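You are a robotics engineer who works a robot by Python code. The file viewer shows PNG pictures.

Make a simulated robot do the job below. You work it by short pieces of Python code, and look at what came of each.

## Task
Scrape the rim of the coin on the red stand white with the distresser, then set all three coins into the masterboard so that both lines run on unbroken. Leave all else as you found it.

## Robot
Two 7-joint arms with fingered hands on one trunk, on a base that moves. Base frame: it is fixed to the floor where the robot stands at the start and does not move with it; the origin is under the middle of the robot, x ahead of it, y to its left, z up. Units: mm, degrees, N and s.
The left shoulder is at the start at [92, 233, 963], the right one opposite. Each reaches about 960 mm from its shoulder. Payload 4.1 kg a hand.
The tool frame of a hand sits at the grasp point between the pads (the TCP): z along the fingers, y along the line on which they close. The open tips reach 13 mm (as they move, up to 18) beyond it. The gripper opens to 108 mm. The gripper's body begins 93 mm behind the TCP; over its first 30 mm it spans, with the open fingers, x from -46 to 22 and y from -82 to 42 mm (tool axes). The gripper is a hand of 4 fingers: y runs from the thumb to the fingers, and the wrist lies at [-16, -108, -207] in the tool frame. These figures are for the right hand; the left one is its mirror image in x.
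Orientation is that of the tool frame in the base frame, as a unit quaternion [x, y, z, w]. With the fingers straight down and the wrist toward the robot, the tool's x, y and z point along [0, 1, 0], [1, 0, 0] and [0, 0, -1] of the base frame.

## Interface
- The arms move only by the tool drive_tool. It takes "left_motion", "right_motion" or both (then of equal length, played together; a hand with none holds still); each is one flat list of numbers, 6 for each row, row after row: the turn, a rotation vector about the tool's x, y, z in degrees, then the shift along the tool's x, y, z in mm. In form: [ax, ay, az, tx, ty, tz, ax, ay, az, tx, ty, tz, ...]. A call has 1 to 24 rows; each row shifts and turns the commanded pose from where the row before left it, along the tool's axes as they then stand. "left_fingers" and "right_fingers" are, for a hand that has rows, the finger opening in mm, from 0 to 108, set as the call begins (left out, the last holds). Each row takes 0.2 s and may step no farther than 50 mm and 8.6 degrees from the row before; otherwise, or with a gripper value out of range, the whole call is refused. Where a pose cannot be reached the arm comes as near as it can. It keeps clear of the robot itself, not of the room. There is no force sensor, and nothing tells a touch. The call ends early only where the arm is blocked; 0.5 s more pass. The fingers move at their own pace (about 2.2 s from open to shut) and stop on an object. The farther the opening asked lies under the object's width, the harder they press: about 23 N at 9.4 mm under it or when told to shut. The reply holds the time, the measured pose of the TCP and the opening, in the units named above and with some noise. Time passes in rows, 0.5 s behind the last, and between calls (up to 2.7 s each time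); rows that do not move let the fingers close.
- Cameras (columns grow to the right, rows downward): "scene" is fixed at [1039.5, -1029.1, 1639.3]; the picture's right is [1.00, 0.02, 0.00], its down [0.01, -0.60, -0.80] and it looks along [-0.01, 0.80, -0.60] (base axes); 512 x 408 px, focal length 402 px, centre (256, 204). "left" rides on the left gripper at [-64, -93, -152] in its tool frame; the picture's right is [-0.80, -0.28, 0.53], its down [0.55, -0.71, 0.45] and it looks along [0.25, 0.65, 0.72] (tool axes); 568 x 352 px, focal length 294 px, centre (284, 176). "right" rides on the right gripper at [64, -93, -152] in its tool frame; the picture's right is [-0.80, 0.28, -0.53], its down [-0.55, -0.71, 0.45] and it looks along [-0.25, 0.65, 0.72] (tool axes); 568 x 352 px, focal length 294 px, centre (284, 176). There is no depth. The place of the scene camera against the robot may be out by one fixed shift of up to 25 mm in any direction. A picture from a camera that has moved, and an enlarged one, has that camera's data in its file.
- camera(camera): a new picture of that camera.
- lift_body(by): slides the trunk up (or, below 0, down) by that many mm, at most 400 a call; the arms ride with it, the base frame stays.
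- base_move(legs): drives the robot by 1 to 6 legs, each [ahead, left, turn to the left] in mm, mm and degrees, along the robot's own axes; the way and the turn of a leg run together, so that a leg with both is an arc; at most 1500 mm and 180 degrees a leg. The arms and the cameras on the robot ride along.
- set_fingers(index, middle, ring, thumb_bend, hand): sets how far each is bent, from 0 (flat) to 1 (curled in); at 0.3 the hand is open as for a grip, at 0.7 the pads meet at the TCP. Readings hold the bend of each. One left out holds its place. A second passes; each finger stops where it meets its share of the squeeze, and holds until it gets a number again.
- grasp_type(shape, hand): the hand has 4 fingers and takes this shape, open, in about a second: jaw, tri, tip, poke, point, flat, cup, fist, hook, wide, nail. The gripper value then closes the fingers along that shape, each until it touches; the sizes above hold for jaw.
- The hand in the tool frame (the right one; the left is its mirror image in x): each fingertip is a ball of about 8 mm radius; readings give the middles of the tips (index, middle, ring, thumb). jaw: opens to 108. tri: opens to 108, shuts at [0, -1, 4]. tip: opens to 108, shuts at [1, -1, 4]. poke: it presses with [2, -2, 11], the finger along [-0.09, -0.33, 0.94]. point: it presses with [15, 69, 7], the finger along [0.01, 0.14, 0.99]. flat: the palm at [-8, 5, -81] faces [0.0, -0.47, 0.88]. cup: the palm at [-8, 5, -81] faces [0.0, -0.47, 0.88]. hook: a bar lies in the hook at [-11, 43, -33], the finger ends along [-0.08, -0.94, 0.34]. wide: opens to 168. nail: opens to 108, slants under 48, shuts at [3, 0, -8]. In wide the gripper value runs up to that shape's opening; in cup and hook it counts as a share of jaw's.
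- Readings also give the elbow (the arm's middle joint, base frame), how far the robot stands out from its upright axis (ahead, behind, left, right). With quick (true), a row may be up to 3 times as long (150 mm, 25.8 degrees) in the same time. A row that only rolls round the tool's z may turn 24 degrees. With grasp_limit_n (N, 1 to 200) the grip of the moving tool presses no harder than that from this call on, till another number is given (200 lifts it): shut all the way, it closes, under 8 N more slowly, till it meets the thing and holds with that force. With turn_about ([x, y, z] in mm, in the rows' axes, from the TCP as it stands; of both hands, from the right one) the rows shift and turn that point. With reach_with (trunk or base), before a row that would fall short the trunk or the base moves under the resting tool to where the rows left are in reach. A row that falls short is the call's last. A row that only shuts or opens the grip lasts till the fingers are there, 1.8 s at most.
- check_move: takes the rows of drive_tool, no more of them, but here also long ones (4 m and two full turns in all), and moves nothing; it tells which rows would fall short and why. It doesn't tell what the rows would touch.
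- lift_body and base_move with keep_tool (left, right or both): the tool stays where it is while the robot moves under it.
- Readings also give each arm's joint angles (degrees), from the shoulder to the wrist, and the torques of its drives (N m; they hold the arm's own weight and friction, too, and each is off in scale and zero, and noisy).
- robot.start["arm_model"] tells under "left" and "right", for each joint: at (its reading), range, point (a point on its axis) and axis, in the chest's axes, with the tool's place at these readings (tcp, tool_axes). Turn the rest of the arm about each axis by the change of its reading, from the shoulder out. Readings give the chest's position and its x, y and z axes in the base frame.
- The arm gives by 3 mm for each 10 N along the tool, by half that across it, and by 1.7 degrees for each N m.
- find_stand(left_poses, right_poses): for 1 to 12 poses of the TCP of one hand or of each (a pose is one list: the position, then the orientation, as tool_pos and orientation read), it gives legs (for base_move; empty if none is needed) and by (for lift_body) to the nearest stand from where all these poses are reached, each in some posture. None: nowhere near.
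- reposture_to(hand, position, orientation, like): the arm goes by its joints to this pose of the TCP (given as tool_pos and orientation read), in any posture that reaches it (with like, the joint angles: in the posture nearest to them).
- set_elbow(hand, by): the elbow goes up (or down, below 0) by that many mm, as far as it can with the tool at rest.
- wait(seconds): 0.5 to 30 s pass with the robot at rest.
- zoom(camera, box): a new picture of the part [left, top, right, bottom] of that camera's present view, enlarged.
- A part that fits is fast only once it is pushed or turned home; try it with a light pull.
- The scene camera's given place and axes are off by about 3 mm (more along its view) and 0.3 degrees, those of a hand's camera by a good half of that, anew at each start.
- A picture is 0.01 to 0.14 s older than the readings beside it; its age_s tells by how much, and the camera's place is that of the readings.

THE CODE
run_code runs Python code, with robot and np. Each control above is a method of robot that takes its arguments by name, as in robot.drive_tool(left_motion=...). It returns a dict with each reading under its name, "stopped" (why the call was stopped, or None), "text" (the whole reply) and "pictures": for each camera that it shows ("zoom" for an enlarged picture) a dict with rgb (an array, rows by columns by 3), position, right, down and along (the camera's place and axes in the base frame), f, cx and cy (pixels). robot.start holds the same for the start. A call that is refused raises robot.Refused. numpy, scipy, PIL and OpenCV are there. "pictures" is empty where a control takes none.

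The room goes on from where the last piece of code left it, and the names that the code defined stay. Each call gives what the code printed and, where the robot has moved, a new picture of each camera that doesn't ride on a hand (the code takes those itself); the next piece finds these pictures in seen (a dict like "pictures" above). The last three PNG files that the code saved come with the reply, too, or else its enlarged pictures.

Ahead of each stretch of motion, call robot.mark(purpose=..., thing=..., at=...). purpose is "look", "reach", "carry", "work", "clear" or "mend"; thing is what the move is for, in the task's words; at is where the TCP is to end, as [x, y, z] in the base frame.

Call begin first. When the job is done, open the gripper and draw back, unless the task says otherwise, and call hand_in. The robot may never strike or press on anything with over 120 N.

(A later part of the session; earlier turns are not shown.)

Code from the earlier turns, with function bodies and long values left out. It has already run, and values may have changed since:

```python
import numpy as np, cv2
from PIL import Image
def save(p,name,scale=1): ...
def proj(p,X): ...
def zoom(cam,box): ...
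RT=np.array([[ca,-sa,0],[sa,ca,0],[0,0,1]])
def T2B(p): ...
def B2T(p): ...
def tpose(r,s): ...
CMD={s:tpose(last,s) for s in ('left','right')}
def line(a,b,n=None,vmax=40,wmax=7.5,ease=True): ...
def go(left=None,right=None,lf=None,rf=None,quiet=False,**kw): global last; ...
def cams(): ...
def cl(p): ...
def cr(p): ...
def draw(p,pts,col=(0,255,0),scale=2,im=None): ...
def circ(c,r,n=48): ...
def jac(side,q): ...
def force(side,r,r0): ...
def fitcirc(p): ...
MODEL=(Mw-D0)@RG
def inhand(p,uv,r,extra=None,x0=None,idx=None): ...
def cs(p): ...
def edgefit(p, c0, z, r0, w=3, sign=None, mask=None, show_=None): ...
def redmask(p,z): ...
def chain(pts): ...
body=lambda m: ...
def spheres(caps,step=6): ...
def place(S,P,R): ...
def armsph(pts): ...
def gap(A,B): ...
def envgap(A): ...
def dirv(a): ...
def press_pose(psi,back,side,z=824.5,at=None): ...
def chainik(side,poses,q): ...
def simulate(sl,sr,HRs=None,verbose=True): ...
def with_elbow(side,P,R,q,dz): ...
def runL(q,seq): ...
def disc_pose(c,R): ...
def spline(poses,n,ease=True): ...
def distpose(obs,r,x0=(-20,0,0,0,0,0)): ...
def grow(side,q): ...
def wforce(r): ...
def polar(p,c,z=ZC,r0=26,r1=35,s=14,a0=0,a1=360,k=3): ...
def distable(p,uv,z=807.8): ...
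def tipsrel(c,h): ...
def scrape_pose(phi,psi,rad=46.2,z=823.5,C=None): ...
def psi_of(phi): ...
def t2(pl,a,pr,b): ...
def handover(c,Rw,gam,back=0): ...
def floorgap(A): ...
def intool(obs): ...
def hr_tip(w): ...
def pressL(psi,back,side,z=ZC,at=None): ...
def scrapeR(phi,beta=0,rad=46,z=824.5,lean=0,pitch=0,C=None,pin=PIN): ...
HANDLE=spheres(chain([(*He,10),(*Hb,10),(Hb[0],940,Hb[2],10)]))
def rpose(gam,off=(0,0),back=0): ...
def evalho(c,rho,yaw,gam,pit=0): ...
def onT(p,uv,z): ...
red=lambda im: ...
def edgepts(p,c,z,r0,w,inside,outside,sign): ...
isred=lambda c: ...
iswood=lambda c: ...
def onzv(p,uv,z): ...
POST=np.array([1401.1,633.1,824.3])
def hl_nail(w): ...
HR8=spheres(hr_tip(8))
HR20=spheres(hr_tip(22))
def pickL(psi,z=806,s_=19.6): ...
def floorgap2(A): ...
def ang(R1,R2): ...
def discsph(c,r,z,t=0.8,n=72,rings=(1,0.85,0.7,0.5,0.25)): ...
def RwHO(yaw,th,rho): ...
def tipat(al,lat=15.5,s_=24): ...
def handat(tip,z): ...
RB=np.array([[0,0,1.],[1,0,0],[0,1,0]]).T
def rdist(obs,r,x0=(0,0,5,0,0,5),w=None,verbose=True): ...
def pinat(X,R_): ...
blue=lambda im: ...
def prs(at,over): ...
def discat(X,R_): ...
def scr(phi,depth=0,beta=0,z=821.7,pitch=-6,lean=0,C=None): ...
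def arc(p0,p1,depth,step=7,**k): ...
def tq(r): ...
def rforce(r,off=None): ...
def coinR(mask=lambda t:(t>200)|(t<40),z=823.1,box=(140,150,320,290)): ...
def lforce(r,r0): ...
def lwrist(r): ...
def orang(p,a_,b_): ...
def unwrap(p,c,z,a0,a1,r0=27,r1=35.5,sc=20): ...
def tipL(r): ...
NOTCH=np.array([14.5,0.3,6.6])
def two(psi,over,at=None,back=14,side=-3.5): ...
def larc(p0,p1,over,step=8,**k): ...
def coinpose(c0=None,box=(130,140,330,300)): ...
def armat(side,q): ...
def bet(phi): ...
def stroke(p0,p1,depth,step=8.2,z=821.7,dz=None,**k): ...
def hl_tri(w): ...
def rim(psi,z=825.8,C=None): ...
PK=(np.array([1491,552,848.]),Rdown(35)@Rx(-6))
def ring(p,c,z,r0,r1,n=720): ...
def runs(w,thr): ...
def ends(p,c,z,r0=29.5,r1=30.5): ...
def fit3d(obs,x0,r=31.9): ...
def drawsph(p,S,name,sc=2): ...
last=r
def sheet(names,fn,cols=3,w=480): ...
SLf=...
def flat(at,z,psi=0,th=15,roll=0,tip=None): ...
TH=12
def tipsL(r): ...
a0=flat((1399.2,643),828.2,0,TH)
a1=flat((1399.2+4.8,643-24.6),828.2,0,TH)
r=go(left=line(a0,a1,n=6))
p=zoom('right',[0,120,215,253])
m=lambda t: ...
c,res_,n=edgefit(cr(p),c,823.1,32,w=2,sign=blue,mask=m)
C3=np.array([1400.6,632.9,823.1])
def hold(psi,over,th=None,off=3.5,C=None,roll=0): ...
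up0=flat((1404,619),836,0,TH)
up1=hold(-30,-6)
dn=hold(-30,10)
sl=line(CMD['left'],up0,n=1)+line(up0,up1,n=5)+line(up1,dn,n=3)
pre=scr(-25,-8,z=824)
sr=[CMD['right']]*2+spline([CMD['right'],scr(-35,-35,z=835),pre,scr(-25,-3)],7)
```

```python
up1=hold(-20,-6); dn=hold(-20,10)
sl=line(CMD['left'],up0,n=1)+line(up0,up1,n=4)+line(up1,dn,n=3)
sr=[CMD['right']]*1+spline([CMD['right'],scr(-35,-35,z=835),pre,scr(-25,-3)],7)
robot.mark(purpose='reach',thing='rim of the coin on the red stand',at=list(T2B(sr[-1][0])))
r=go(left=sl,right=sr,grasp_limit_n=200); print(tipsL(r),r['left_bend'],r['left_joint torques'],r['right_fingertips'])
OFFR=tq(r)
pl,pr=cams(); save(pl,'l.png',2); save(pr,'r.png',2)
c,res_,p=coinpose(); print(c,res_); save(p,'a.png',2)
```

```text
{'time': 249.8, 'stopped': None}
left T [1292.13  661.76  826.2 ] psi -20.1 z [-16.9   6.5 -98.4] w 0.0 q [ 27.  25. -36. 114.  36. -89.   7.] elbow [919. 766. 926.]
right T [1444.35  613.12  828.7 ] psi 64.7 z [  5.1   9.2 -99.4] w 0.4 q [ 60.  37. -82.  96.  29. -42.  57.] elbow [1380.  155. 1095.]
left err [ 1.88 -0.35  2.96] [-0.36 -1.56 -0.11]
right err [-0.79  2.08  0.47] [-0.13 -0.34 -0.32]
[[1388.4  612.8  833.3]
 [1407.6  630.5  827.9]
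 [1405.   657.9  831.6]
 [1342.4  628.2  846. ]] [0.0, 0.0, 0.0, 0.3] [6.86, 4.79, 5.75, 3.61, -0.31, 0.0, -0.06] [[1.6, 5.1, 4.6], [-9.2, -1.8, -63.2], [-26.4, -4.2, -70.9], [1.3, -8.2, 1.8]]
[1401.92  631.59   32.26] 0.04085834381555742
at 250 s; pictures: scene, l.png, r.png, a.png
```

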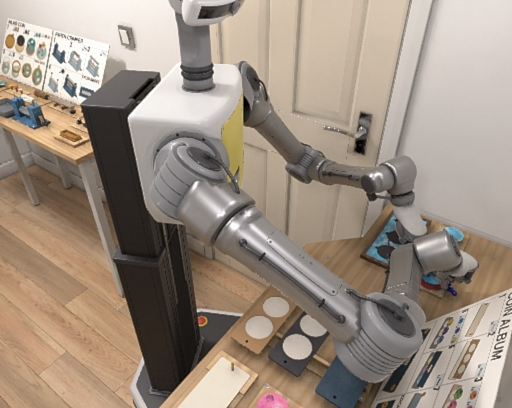

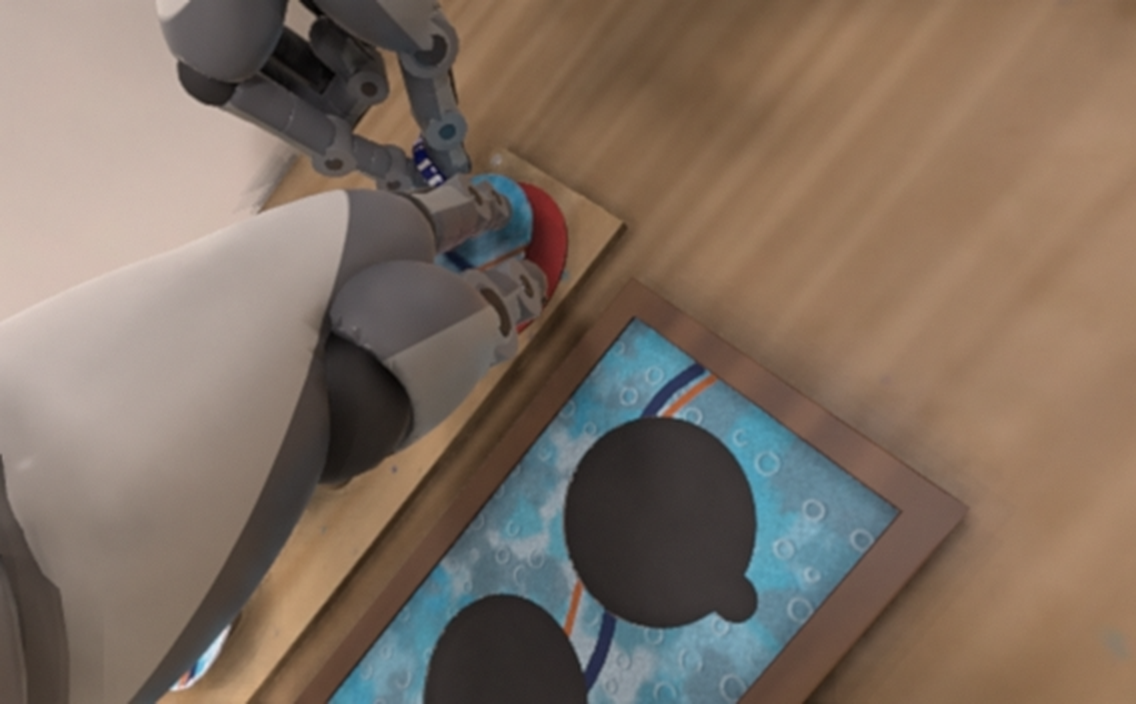

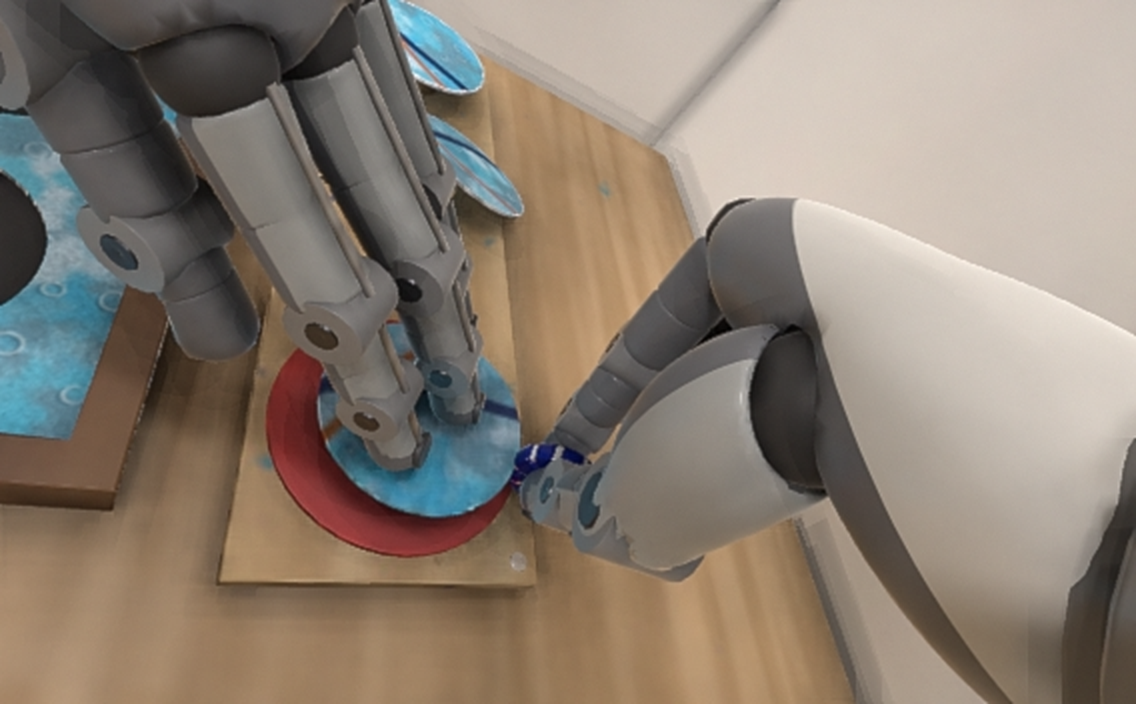

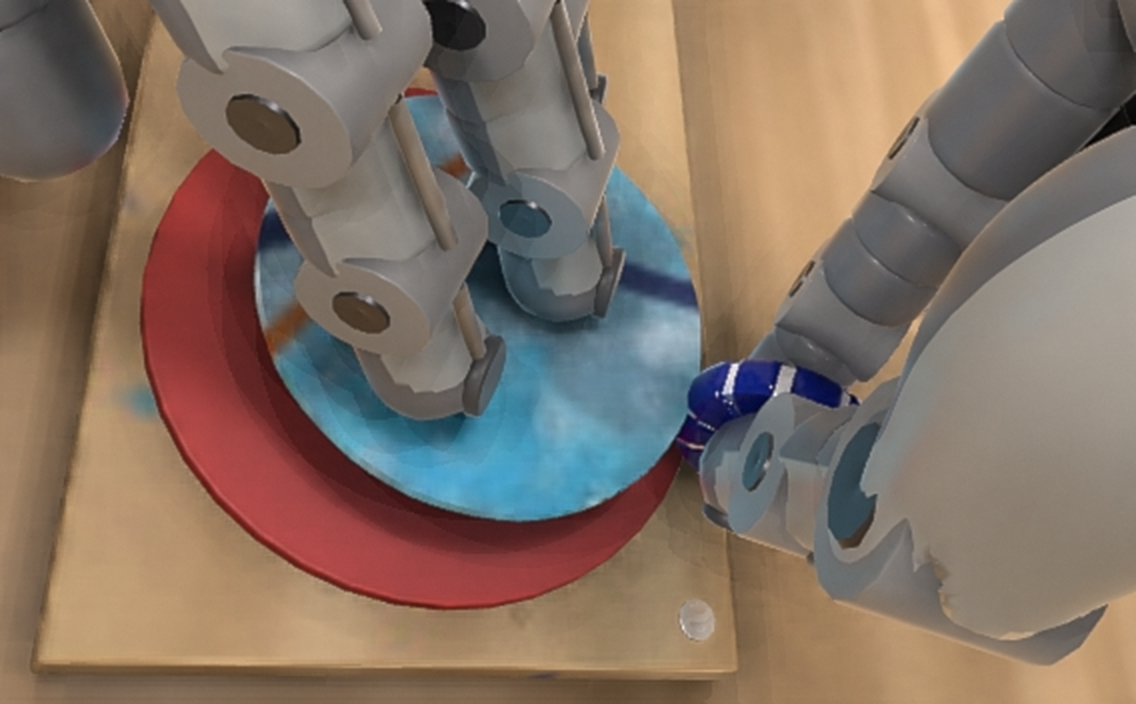

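```python
p1=zoom('right',[235,212,305,256]); save(p1,'r.png',2)
p2=zoom('left',[185,58,255,102]); save(p2,'l.png',2)
P,R=tpose(last,'right'); n_=P+R@NOTCH; print(n_, np.linalg.norm(n_[:2]-c[:2]))
for p_ in (p1,p2): print(proj(cr(p_) if p_ is p1 else cl(p_),np.array(T2B(n_)))*2)
```

```text
[1431.7   620.2   822.08] 31.885728557403862
[370.88 282.51]
[597.17 631.48]
at 250 s; pictures: r.png, l.png
```

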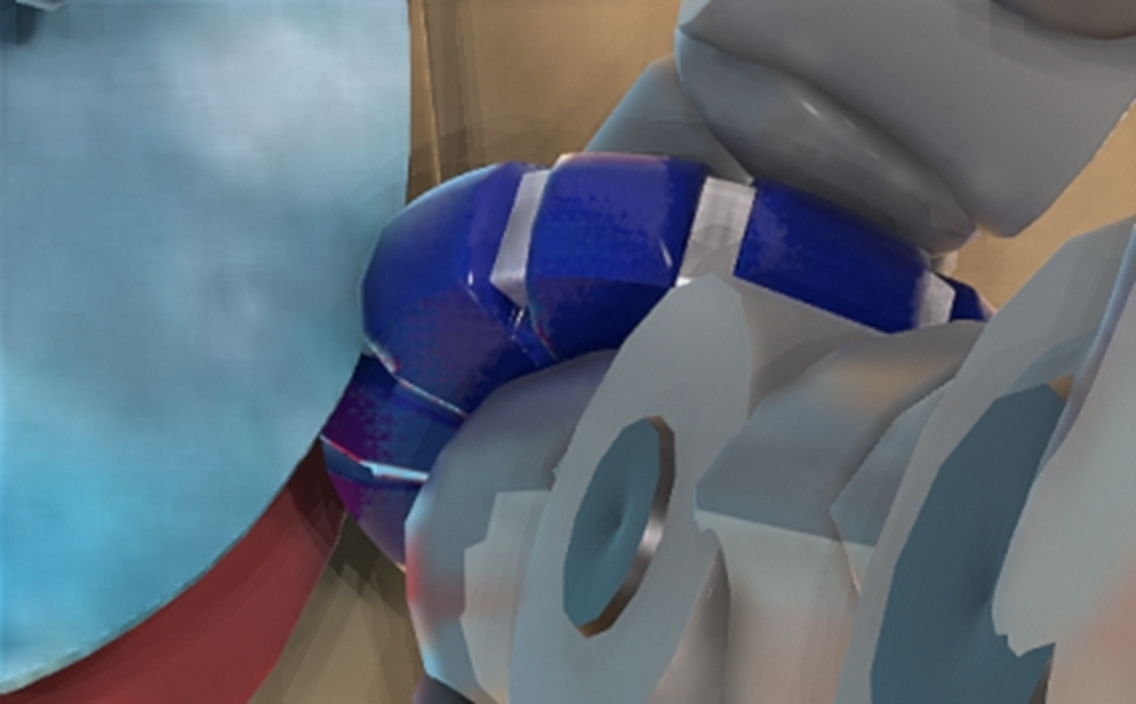

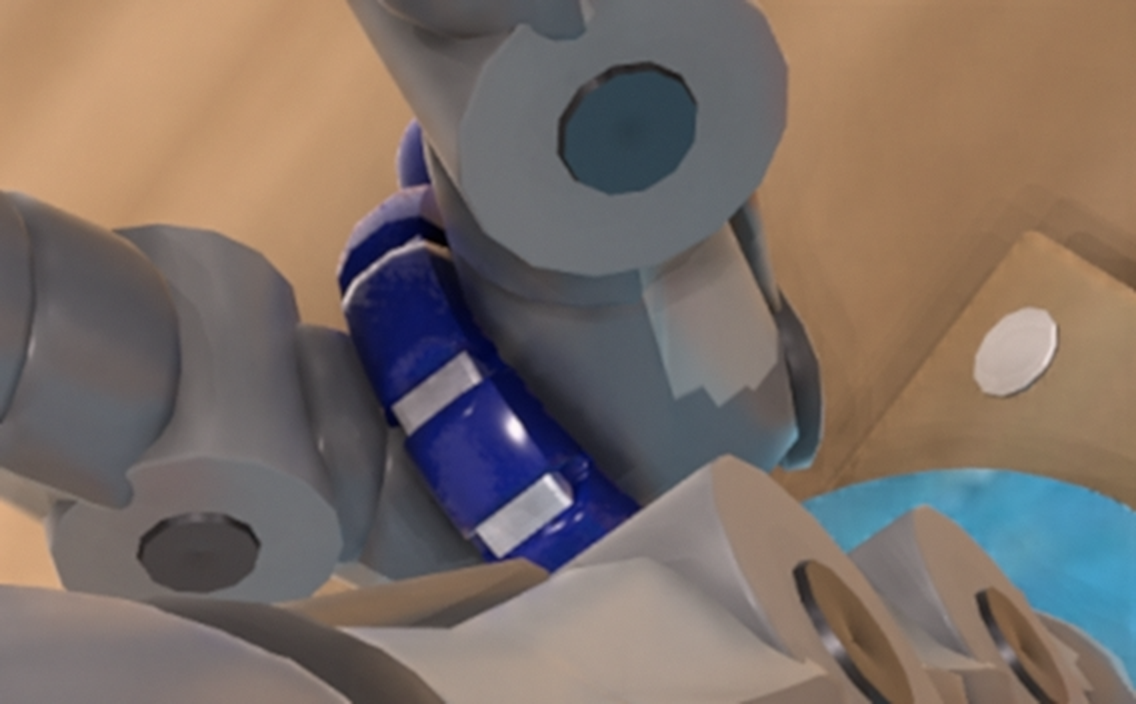

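```python
Ch=C3.copy(); C3=np.array([1402.3,631.4,823.1])
def zig(ph0,amp,depth,n,z=821.7,beta=0,**k):
    pat=[amp,0,-amp,0]; o=[]
    for i in range(n):
        a=pat[i%4]; o.append(scr(ph0+a,depth,beta=beta-a*0.6,z=z,**k))
    return o
dn2=hold(-20,18,C=Ch,off=1.5)
sl=line(CMD['left'],dn2,n=2)
sr=[CMD['right'],scr(-25,0),scr(-25,2.5)]+zig(-25,16,3,20)+[scr(-25,0.5)]
robot.mark(purpose='work',thing='rim of the coin on the red stand',at=list(T2B(sr[-1][0])))
r=go(left=sl,right=sr); print(tipsL(r),r['left_joint torques'],r['right_fingertips'],rforce(r)[:2])
c,res_,p=coinpose(); print(c,res_,ends(cr(p),c,823.1)); save(p,'a.png',2)
p1=zoom('right',[215,195,305,251]); save(p1,'r.png',2)
```

```text
{'time': 255.1, 'stopped': None}
left T [1293.39  661.16  821.5 ] psi -19.7 z [-13.3   5.7 -99. ] w 0.0 q [ 26.  25. -35. 114.  35. -86.   6.] elbow [909. 765. 923.]
right T [1444.    612.39  828.4 ] psi 65.0 z [  4.3   9.  -99.5] w 0.5 q [ 60.  37. -83.  96.  30. -42.  56.] elbow [1384.  152. 1098.]
left err [ 5.02 -1.63  6.26] [-0.8  -3.67  0.19]
right err [0.33 1.37 0.17] [-0.29  0.09 -0.05]
[[1389.6  612.8  832.5]
 [1407.6  632.6  826.5]
 [1406.   658.   831.1]
 [1343.1  628.   843.4]] [3.03, 6.0, 2.12, -1.45, 0.55, -2.19, -0.05] [[1.8, 5.9, 4.0], [-9.2, -1.8, -63.2], [-26.4, -4.2, -70.9], [0.5, -7.0, 1.7]] (array([ 0.5, -1.9]), array([-0.24,  0.09,  0.1 ]))
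[1399.2   632.61   32.29] 0.035993069497124 {'orange': [(200.1, 5.5)], 'blue': [(8.0, 8.0), (173.1, 10.0)]}
at 255 s; pictures: scene, a.png, r.png
```

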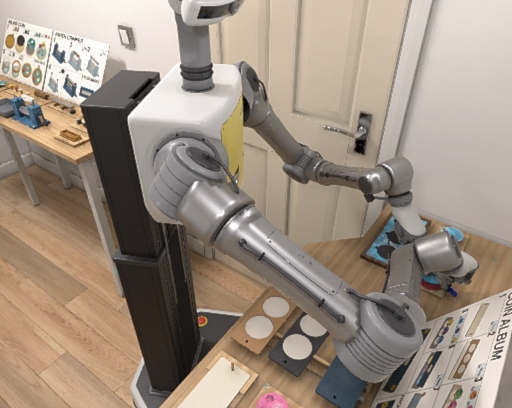

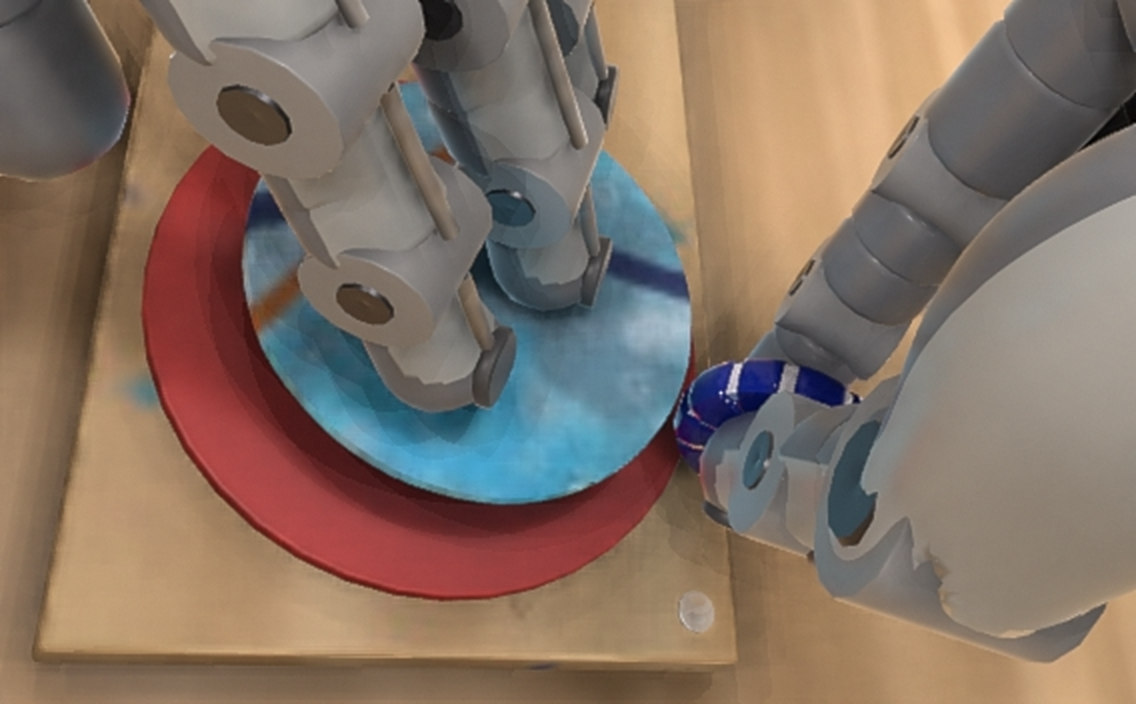

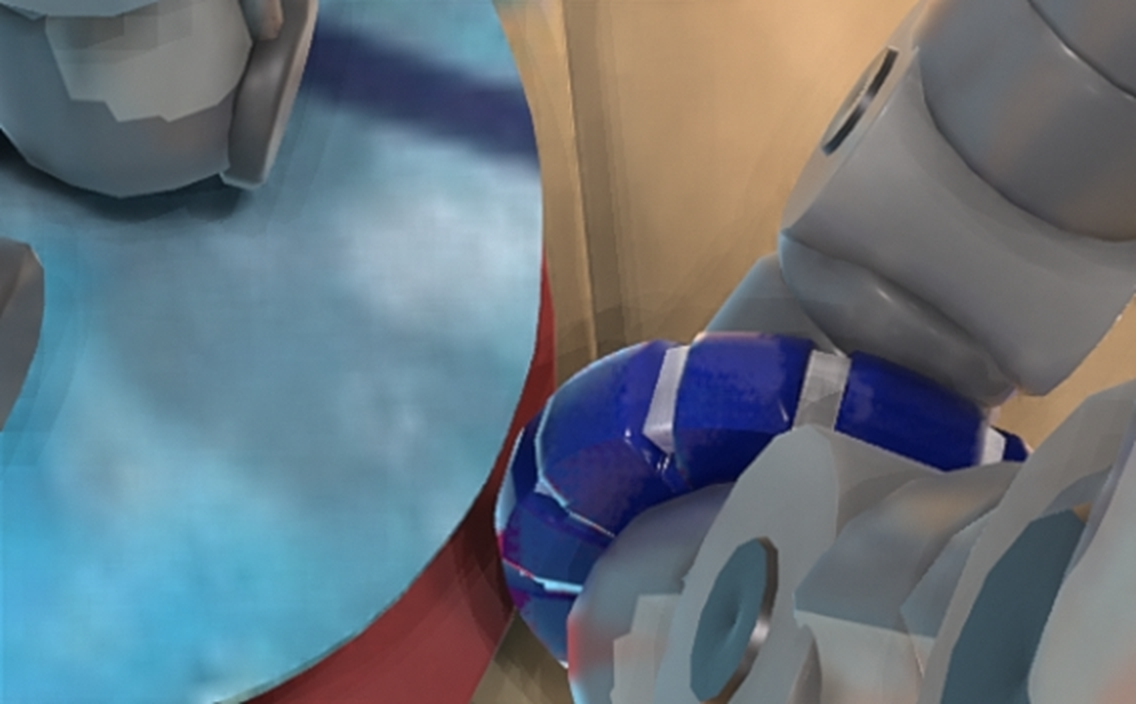

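```python
C3=np.array([1399.2,632.6,823.1])
def zig2(ph0,amp,d0,d1,n,z=821.7,beta=0,kb=0.6,**k):
    pat=[amp,0,-amp,0]; o=[]
    for i in range(n):
        a=pat[i%4]; d=d0+(d1-d0)*i/(n-1)
        o.append(scr(ph0+a,d0,beta=beta-a*kb,z=z,C=C3-(d-d0)*dirv(ph0),**k))
    return o
sr=[scr(-25,0),scr(-25,3)]+zig2(-25,15,4,10,12)
robot.mark(purpose='work',thing='rim of the coin on the red stand',at=list(T2B(sr[-1][0])))
r=go(left=[CMD['left']],right=sr); print(tipsL(r),r['left_joint torques'],r['right_fingertips'],rforce(r)[:2])
c,res_,p=coinpose(C3-4*dirv(-25)); print(c,res_,ends(cr(p),c,823.1)); save(p,'a.png',2)
p1=zoom('right',[225,205,305,255]); save(p1,'r.png',2)
P,R=tpose(last,'right'); n_=P+R@NOTCH; print(n_, np.linalg.norm(n_[:2]-c[:2]))
```

```text
{'time': 258.4, 'stopped': None}
left T [1291.12  662.52  824.1 ] psi -19.8 z [-12.6   5.9 -99. ] w 0.0 q [ 26.  26. -35. 114.  35. -86.   6.] elbow [909. 767. 927.]
right T [1435.78  616.58  829.8 ] psi 64.7 z [  5.1   8.8 -99.5] w 0.8 q [ 60.  36. -82.  97.  29. -44.  57.] elbow [1380.  157. 1091.]
left err [ 2.75 -0.27  8.86] [-0.69 -4.06  0.02]
right err [3.83 0.34 1.57] [-0.35 -0.36 -0.39]
[[1387.1  613.9  835.7]
 [1403.4  632.8  829. ]
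 [1403.7  659.   834.5]
 [1340.5  629.2  846.2]] [3.84, 3.7, 1.68, -1.74, 0.61, -1.27, -0.09] [[2.5, 5.6, 4.0], [-9.2, -1.8, -63.2], [-26.4, -4.2, -70.9], [0.6, -8.2, 2.4]] (array([-7.1, -0.1]), array([0.55, 1.41, 0.36]))
[1395.95  634.74   32.37] 0.03749996090579444 {'orange': [(153.3, 11.0), (189.0, 5.5)], 'blue': [(357.6, 8.5)]}
[1423.15  623.64  823.14] 29.37344781935887
at 258 s; pictures: scene, a.png, r.png
```

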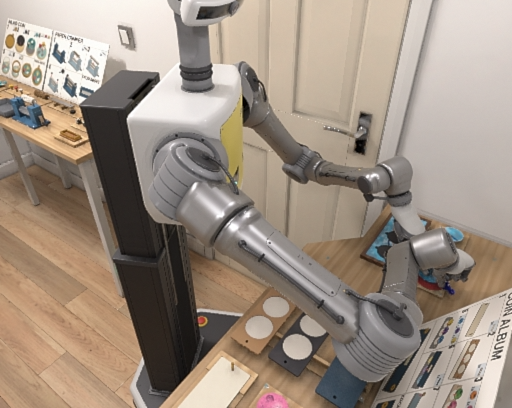

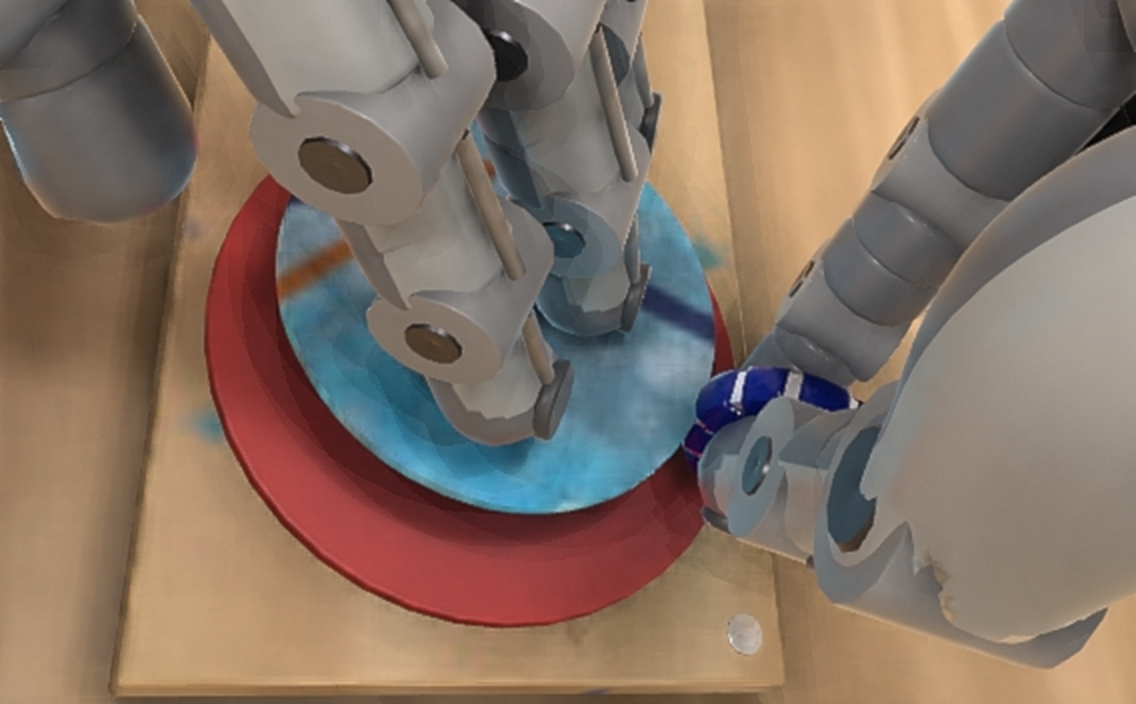

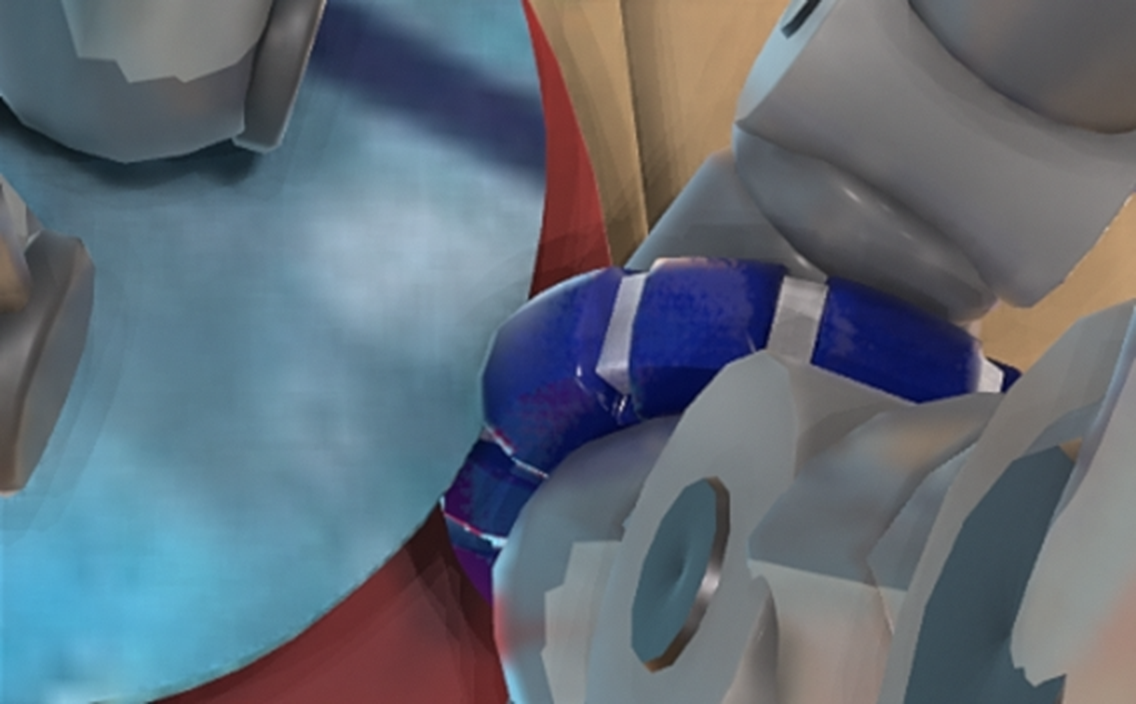

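```python
print(MODEL.round(2)); print(RB)
p1=zoom('right',[245,218,302,253]); save(p1,'r.png',2)
p2=zoom('left',[180,58,260,108]); save(p2,'l.png',2)
p3=zoom('scene',[425,255,485,303]); save(p3,'s.png',2)
```

```text
[[  8.24  10.6   -3.3 ]
 [ -0.11  13.39  -3.3 ]
 [ -8.19  10.29  -3.3 ]
 [-12.49   4.35  -3.3 ]
 [-12.69  -4.    -3.3 ]
 [ -8.79 -10.28  -3.3 ]
 [ -0.59 -13.29  -3.3 ]
 [  8.39 -10.11  -3.3 ]]
[[0. 1. 0.]
 [0. 0. 1.]
 [1. 0. 0.]]
at 258 s; pictures: r.png, l.png, s.png
```

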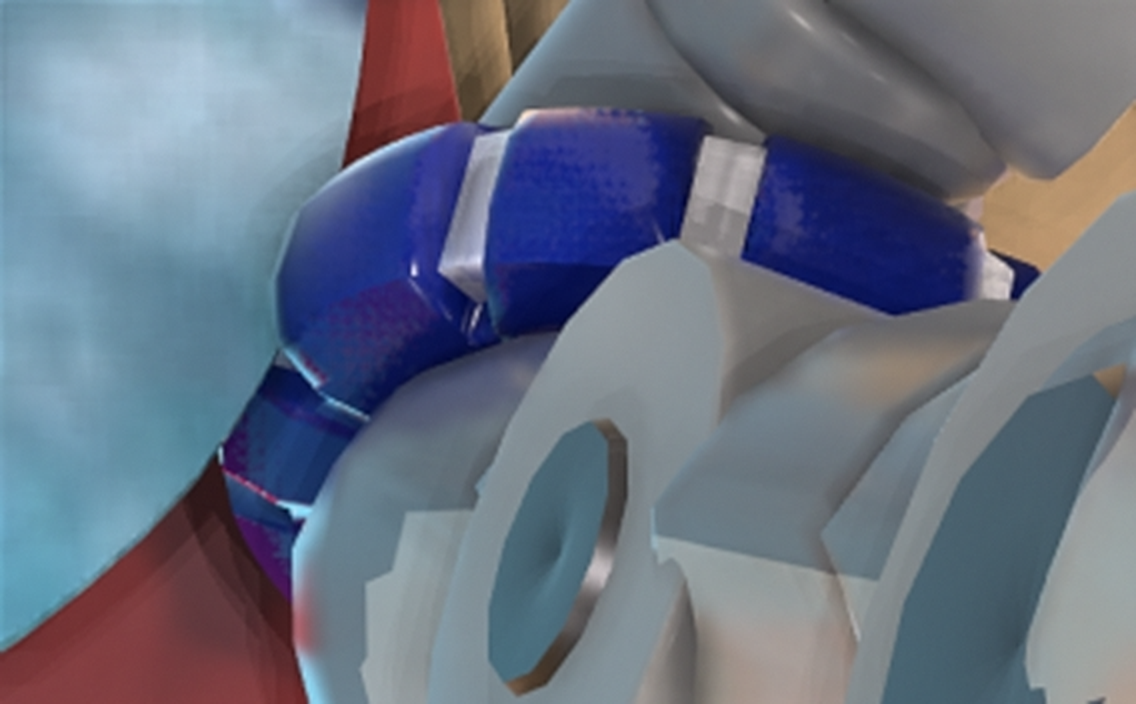

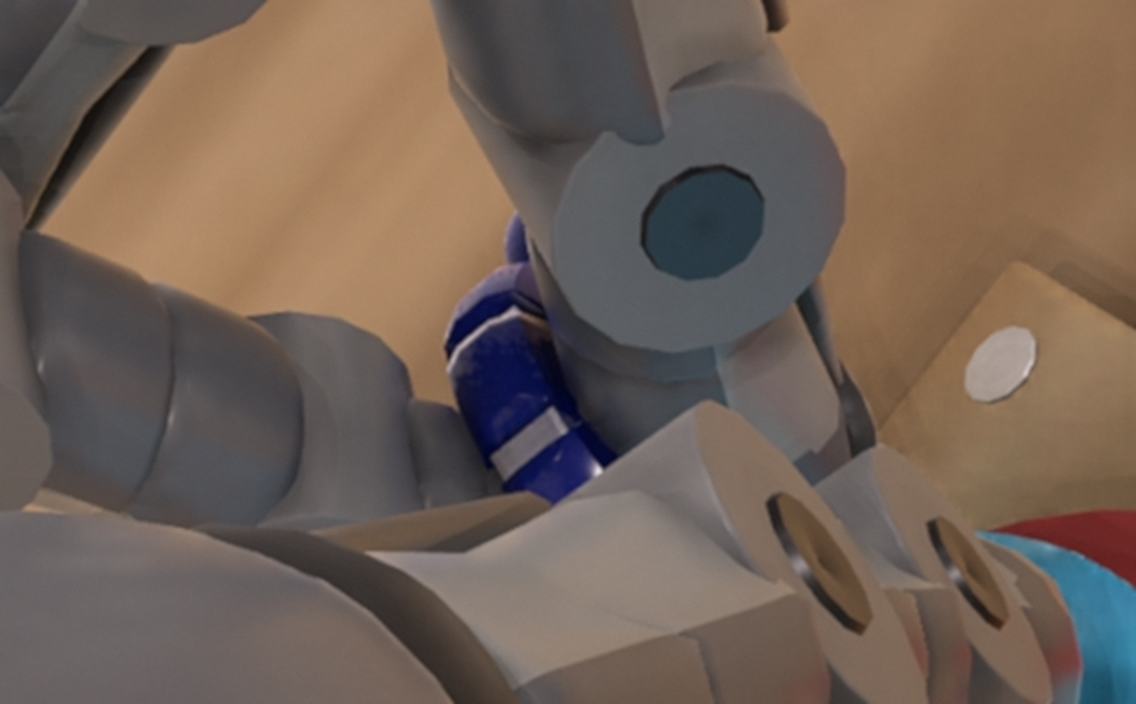

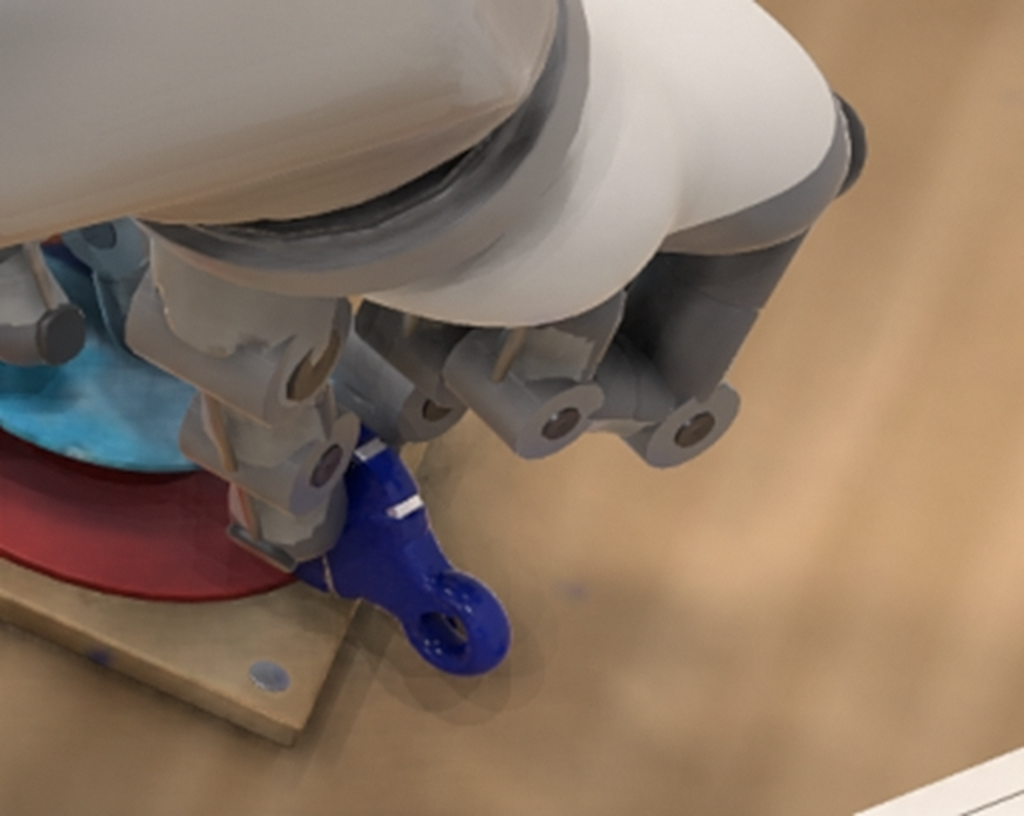

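```python
def crop(p,box,name,k):
    im=Image.fromarray(p['rgb']).crop([int(b/2) for b in box]); im=im.resize((im.width*k,im.height*k),Image.BICUBIC); im.save(name); return im.size
def rayT(p,uv2):
    u,v=np.array(uv2)/2; d=np.array(p['along'])+np.array(p['right'])*(u-p['cx'])/p['f']+np.array(p['down'])*(v-p['cy'])/p['f']; d=RT.T@d
    return d/np.linalg.norm(d)
def pl_n(p,a,b): n=np.cross(rayT(p,a),rayT(p,b)); return n/np.linalg.norm(n)
pR=zoom('right',[262,220,290,237]); save(pR,'r.png',2)
pL=zoom('left',[205,80,233,97]); save(pL,'l.png',2)
pS=zoom('scene',[440,276,458,290]); save(pS,'s.png',2)
```

```text
at 258 s; pictures: r.png, l.png, s.png
```

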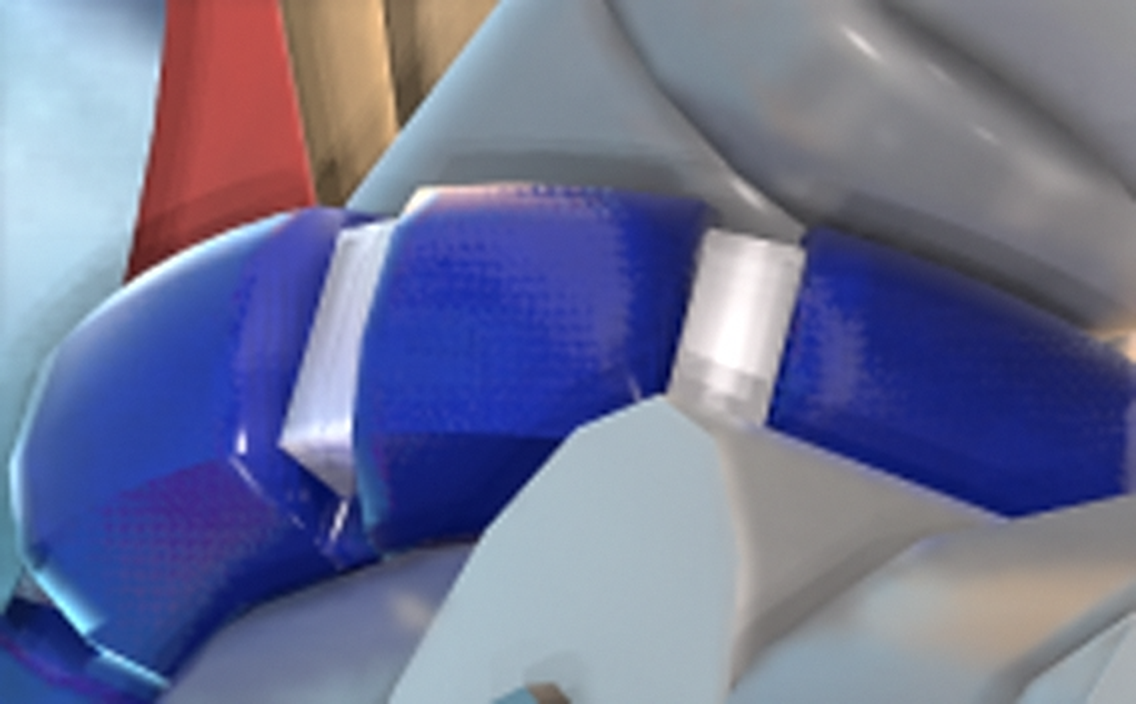

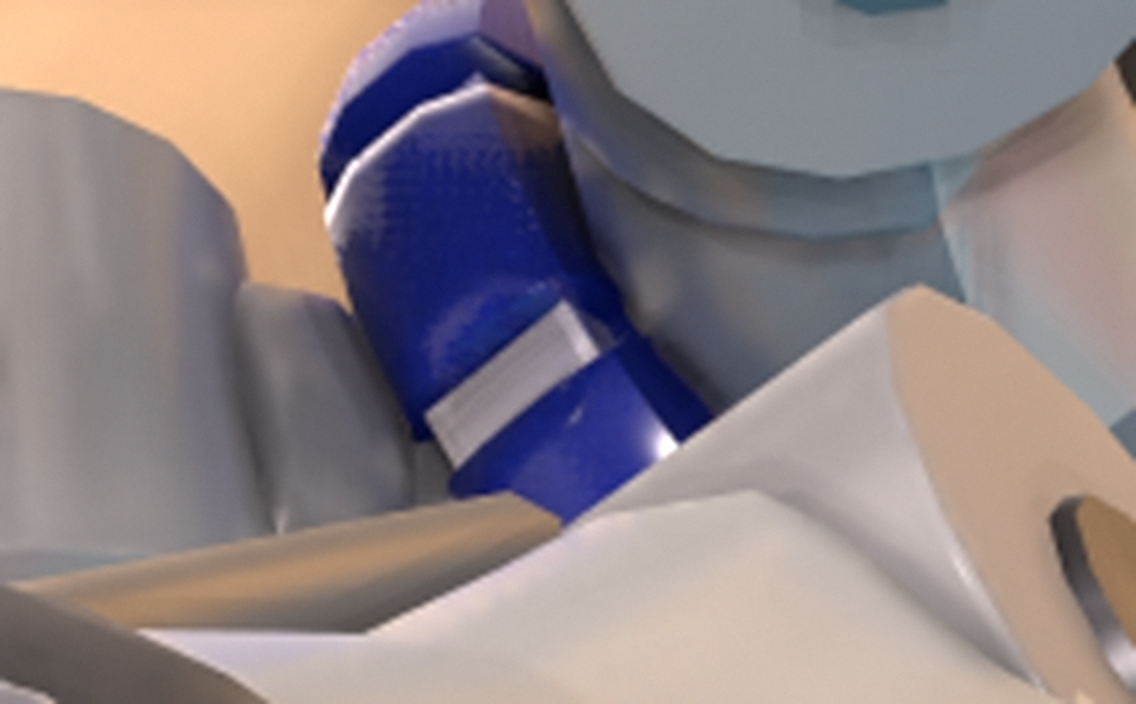

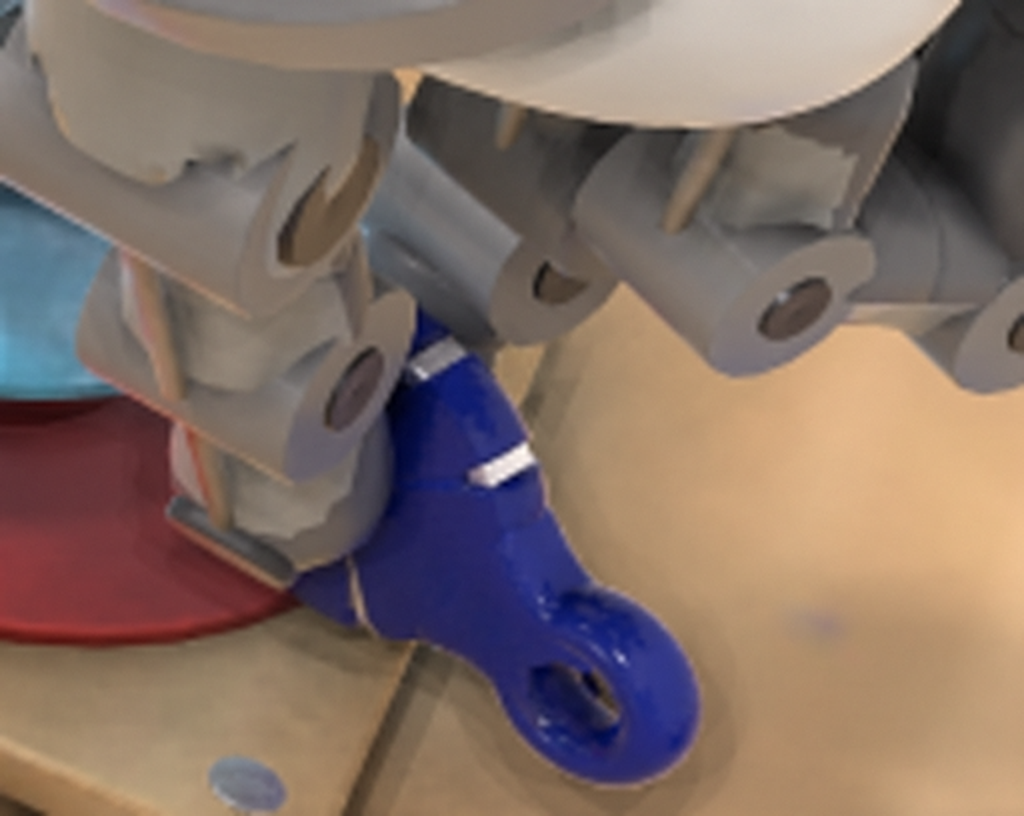

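```python
a=cr(pR); b=cl(pL)
N=np.array([pl_n(a,(708,229),(667,395)),pl_n(a,(803,250),(765,425)),pl_n(a,(339,233),(279,443)),pl_n(b,(424,413),(563,302)),pl_n(b,(455,470),(600,357))])
ax=np.linalg.svd(N)[2][-1]; ax*=np.sign(ax[1]); print('axis',ax,'az',np.degrees(np.arctan2(ax[1],ax[0])),'el',np.degrees(np.arcsin(ax[2])))
def tri2(obs):
    A=np.zeros((3,3)); B=np.zeros(3)
    for p,uv in obs:
        d=rayT(p,uv); M=np.eye(3)-np.outer(d,d); A+=M; B+=M@B2T(p['position'])
    X=np.linalg.solve(A,B); return X,[np.linalg.norm(np.cross(X-B2T(p['position']),rayT(p,uv))).round(2) for p,uv in obs]
for ra,la in (((803,250),(424,413)),((708,229),(455,470)),((765,425),(563,302)),((667,395),(600,357))): print(tri2([(a,ra),(b,la)]))
print(c)
```

```text
axis [0.38 0.93 0.02] az 67.96290711842958 el 1.098330142267756
(array([1431.98,  619.07,  837.39]), [np.float64(0.73), np.float64(0.73)])
(array([1430.47,  619.72,  836.53]), [np.float64(0.68), np.float64(0.68)])
(array([1429.74,  614.67,  837.88]), [np.float64(1.07), np.float64(1.07)])
(array([1427.95,  615.27,  837.24]), [np.float64(1.15), np.float64(1.15)])
[1395.95  634.74   32.37]
at 258 s; pictures: none, as the robot has not moved
```

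```python
qL=np.array(last['left_joint angles']); print(qL, HANDLE[:,:3].min(0),HANDLE[:,:3].max(0),HANDLE[0,3])
C3=POST.copy() if len(POST)==3 else np.r_[POST,823.1]; C3[2]=823.1; print(C3)
for th in (-3,12,24):
  for psi in (20,5,-35,-45):
    tgt=hold(psi,2,th); o=runL(qL,line(CMD['left'],tgt,n=8))[-1]
    q2=with_elbow('left',*tgt,o[:7].astype(float),900-o[10]); o2=runL(q2,[tgt])[-1]
    print(th,psi,o,'|',o2)
for psi in (-30,-35,-40,-45):
    A=place(SLf,*hold(psi,2,24)); print(psi,[round(gap(A,place(HR20,*scr(ph,3,beta=be)))) for ph,be in ((-100,6),(-100,15),(-95,6),(-95,15),(-90,6),(-90,15),(-80,3),(10,-10),(20,-18))])
for ph,be in ((10,-10),(15,-12),(20,-18),(20,-12)):
    print(ph,be,simulate([CMD['left']],line(CMD['right'],scr(ph,3,beta=be),n=5),HR20,verbose=False)[-1].round())
```

```text
[ 25.5  25.5 -35.2 114.3  35.3 -86.    6.4] [ 922.93  876.68 1018.63] [1039.07  940.   1025.57] 10.0
[1401.1  633.1  823.1]
-3 20 [ 14   8 -44 112 -11 -86  42   0 886 637 863 222 204] | [ 23  21 -57 114  -3 -86  60   0 908 726 900 133 120]
-3 5 [ 14  15 -40 116   3 -79  27   0 866 679 870 180 176] | [ 20  25 -49 117   7 -77  40   0 874 744 900 115 114]
-3 -35 [ 23  30 -31 108  52 -71 -18   0 882 787 930  72  56] | [ 20  21 -21 107  47 -80 -25   0 891 735 900  86  85]
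-3 -45 [ 28  31 -30 102  62 -72 -31   0 904 801 948  56  34] | [ 23  15 -13 100  51 -89 -41   0 927 713 901  56  88]
12 20 [  25    9  -41  112    7 -104   44    0  950  665  892  194  171] | [  26   12  -44  112   10 -103   48    0  952  686  900  173  151]
12 5 [ 25  15 -39 115  18 -99  31   0 934 707 901 152 134] | [ 25  15 -39 115  17 -99  31   0 934 704 899 155 137]
12 -35 [ 32  29 -35 107  50 -87  -9   0 937 795 957  64  34] | [  26    8  -15  104   32 -104  -27    0  963  675  901  117  130]
12 -45 [ 35  30 -35 102  57 -87 -21   0 950 806 973  53  16] | [  29    1   -6   98   29 -109  -45    0  996  645  910   94  144]
24 20 [  32    8  -37  107   20 -115   46    0  997  675  920  184  156] | [  32    7  -36  107   19 -115   45    0  997  669  917  190  162]
24 5 [  33   14  -37  109   29 -111   34    0  987  714  930  145  118] | [  29    5  -29  107   18 -115   23    0  989  654  908  205  176]
24 -35 [  40   26  -38  104   50 -100   -5    0  987  790  982   69   27] | [  33    4  -17   99   25 -115  -26    0 1008  663  923  146  154]
24 -45 [ 42  27 -39 100  55 -98 -15   0 995 800 997  59  12] | [  35    5  -15   95   28 -115  -37    0 1019  669  932  130  148]
-30 [-12, 2, -6, 9, 0, 15, 10, 16, 15]
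-35 [-6, 9, 0, 15, 8, 16, 14, 14, 13]
-40 [0, 15, 8, 16, 14, 17, 16, 12, 11]
-45 [8, 16, 14, 17, 16, 19, 18, 11, 10]
10 -10 [  25.   93.  170.   95.   27.    0.    0.  766.  927. 1185.  -89.  -16.]
15 -12 [  24.   93.  170.   89.   26.    0.    0.  766.  927. 1195.  -89.  -14.]
20 -18 [  24.   93.  170.   92.   28.    0.    0.  766.  927. 1193.  -89.  -14.]
20 -12 [  22.   93.  170.   79.   19.    0.    0.  766.  927. 1173.  -89.  -23.]
at 258 s; pictures: none, as the robot has not moved
```

```python
C3=np.array([1402.0,632.3,823.1])
a0=flat((1402.0,632.4),826.5,-20,TH); a1=flat((1409.0,629.0),826.5,-38,TH)
sl=[CMD['left']]+line(CMD['left'],a0,n=2)+line(a0,a1,n=3)
sr=line(CMD['right'],scr(-30,-16,z=823),n=3)
print(simulate(sl,sr,HR20,verbose=False).min(0).round())
robot.mark(purpose='work',thing='coin on the red stand',at=list(T2B(a1[0])))
r=go(left=sl,right=sr); print(tipsL(r),r['left_joint torques'],r['right_fingertips'])
OFFR=tq(r)
def coin3(c0=None,box=(90,140,330,289),lo=215,hi=60):
    p=zoom('right',list(box)); P,R=tpose(last,'right'); ph=np.degrees(np.arctan2(R[1,1],R[0,1]))-90
    m=lambda t:(((t-ph)%360>lo)&((t-ph)%360<342))|(((t-ph)%360>25)&((t-ph)%360<hi))
    c,res_,n=edgefit(cr(p),C3 if c0 is None else c0,823.1,32,w=4,sign=blue,mask=m); c,res_,n=edgefit(cr(p),c,823.1,32,w=2,sign=blue,mask=m)
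    print('coin',c,round(res_,2),ends(cr(p),c,823.1)); return c,p
c,p=coin3(); save(p,'a.png',2)
```

```text
[  29.   64.  170.  111.   50.    0.    0.  766.  927. 1089.  -91.  -45.]
{'time': 260.1, 'stopped': None}
left T [1312.08  692.58  831.9 ] psi -38.0 z [-14.3  11.7 -98.3] w 0.0 q [ 33.  29. -34. 106.  52. -86. -13.] elbow [939. 797. 964.]
right T [1456.3   601.56  829.  ] psi 60.3 z [  5.2   8.6 -99.5] w 0.8 q [ 58.  38. -80.  97.  28. -46.  60.] elbow [1379.  145. 1090.]
left err [ 1.77 -0.45  2.16] [-0.65 -1.21 -0.08]
right err [ 0.58  1.41 -0.53] [-0.27 -0.03  0.26]
[[1388.6  616.3  838.5]
 [1407.8  630.7  829.2]
 [1418.3  654.1  836.9]
 [1349.6  645.1  851.4]] [9.79, 6.07, 7.43, 3.89, -0.52, 0.28, 0.07] [[2.5, 5.6, 4.0], [-9.2, -1.8, -63.2], [-26.4, -4.2, -70.9], [0.6, -8.2, 2.4]]
coin [1397.59  632.71   32.19] 0.06 {'orange': [(187.1, 5.5)], 'blue': [(159.5, 11.5), (356.2, 7.5)]}
at 260 s; pictures: scene, a.png
```

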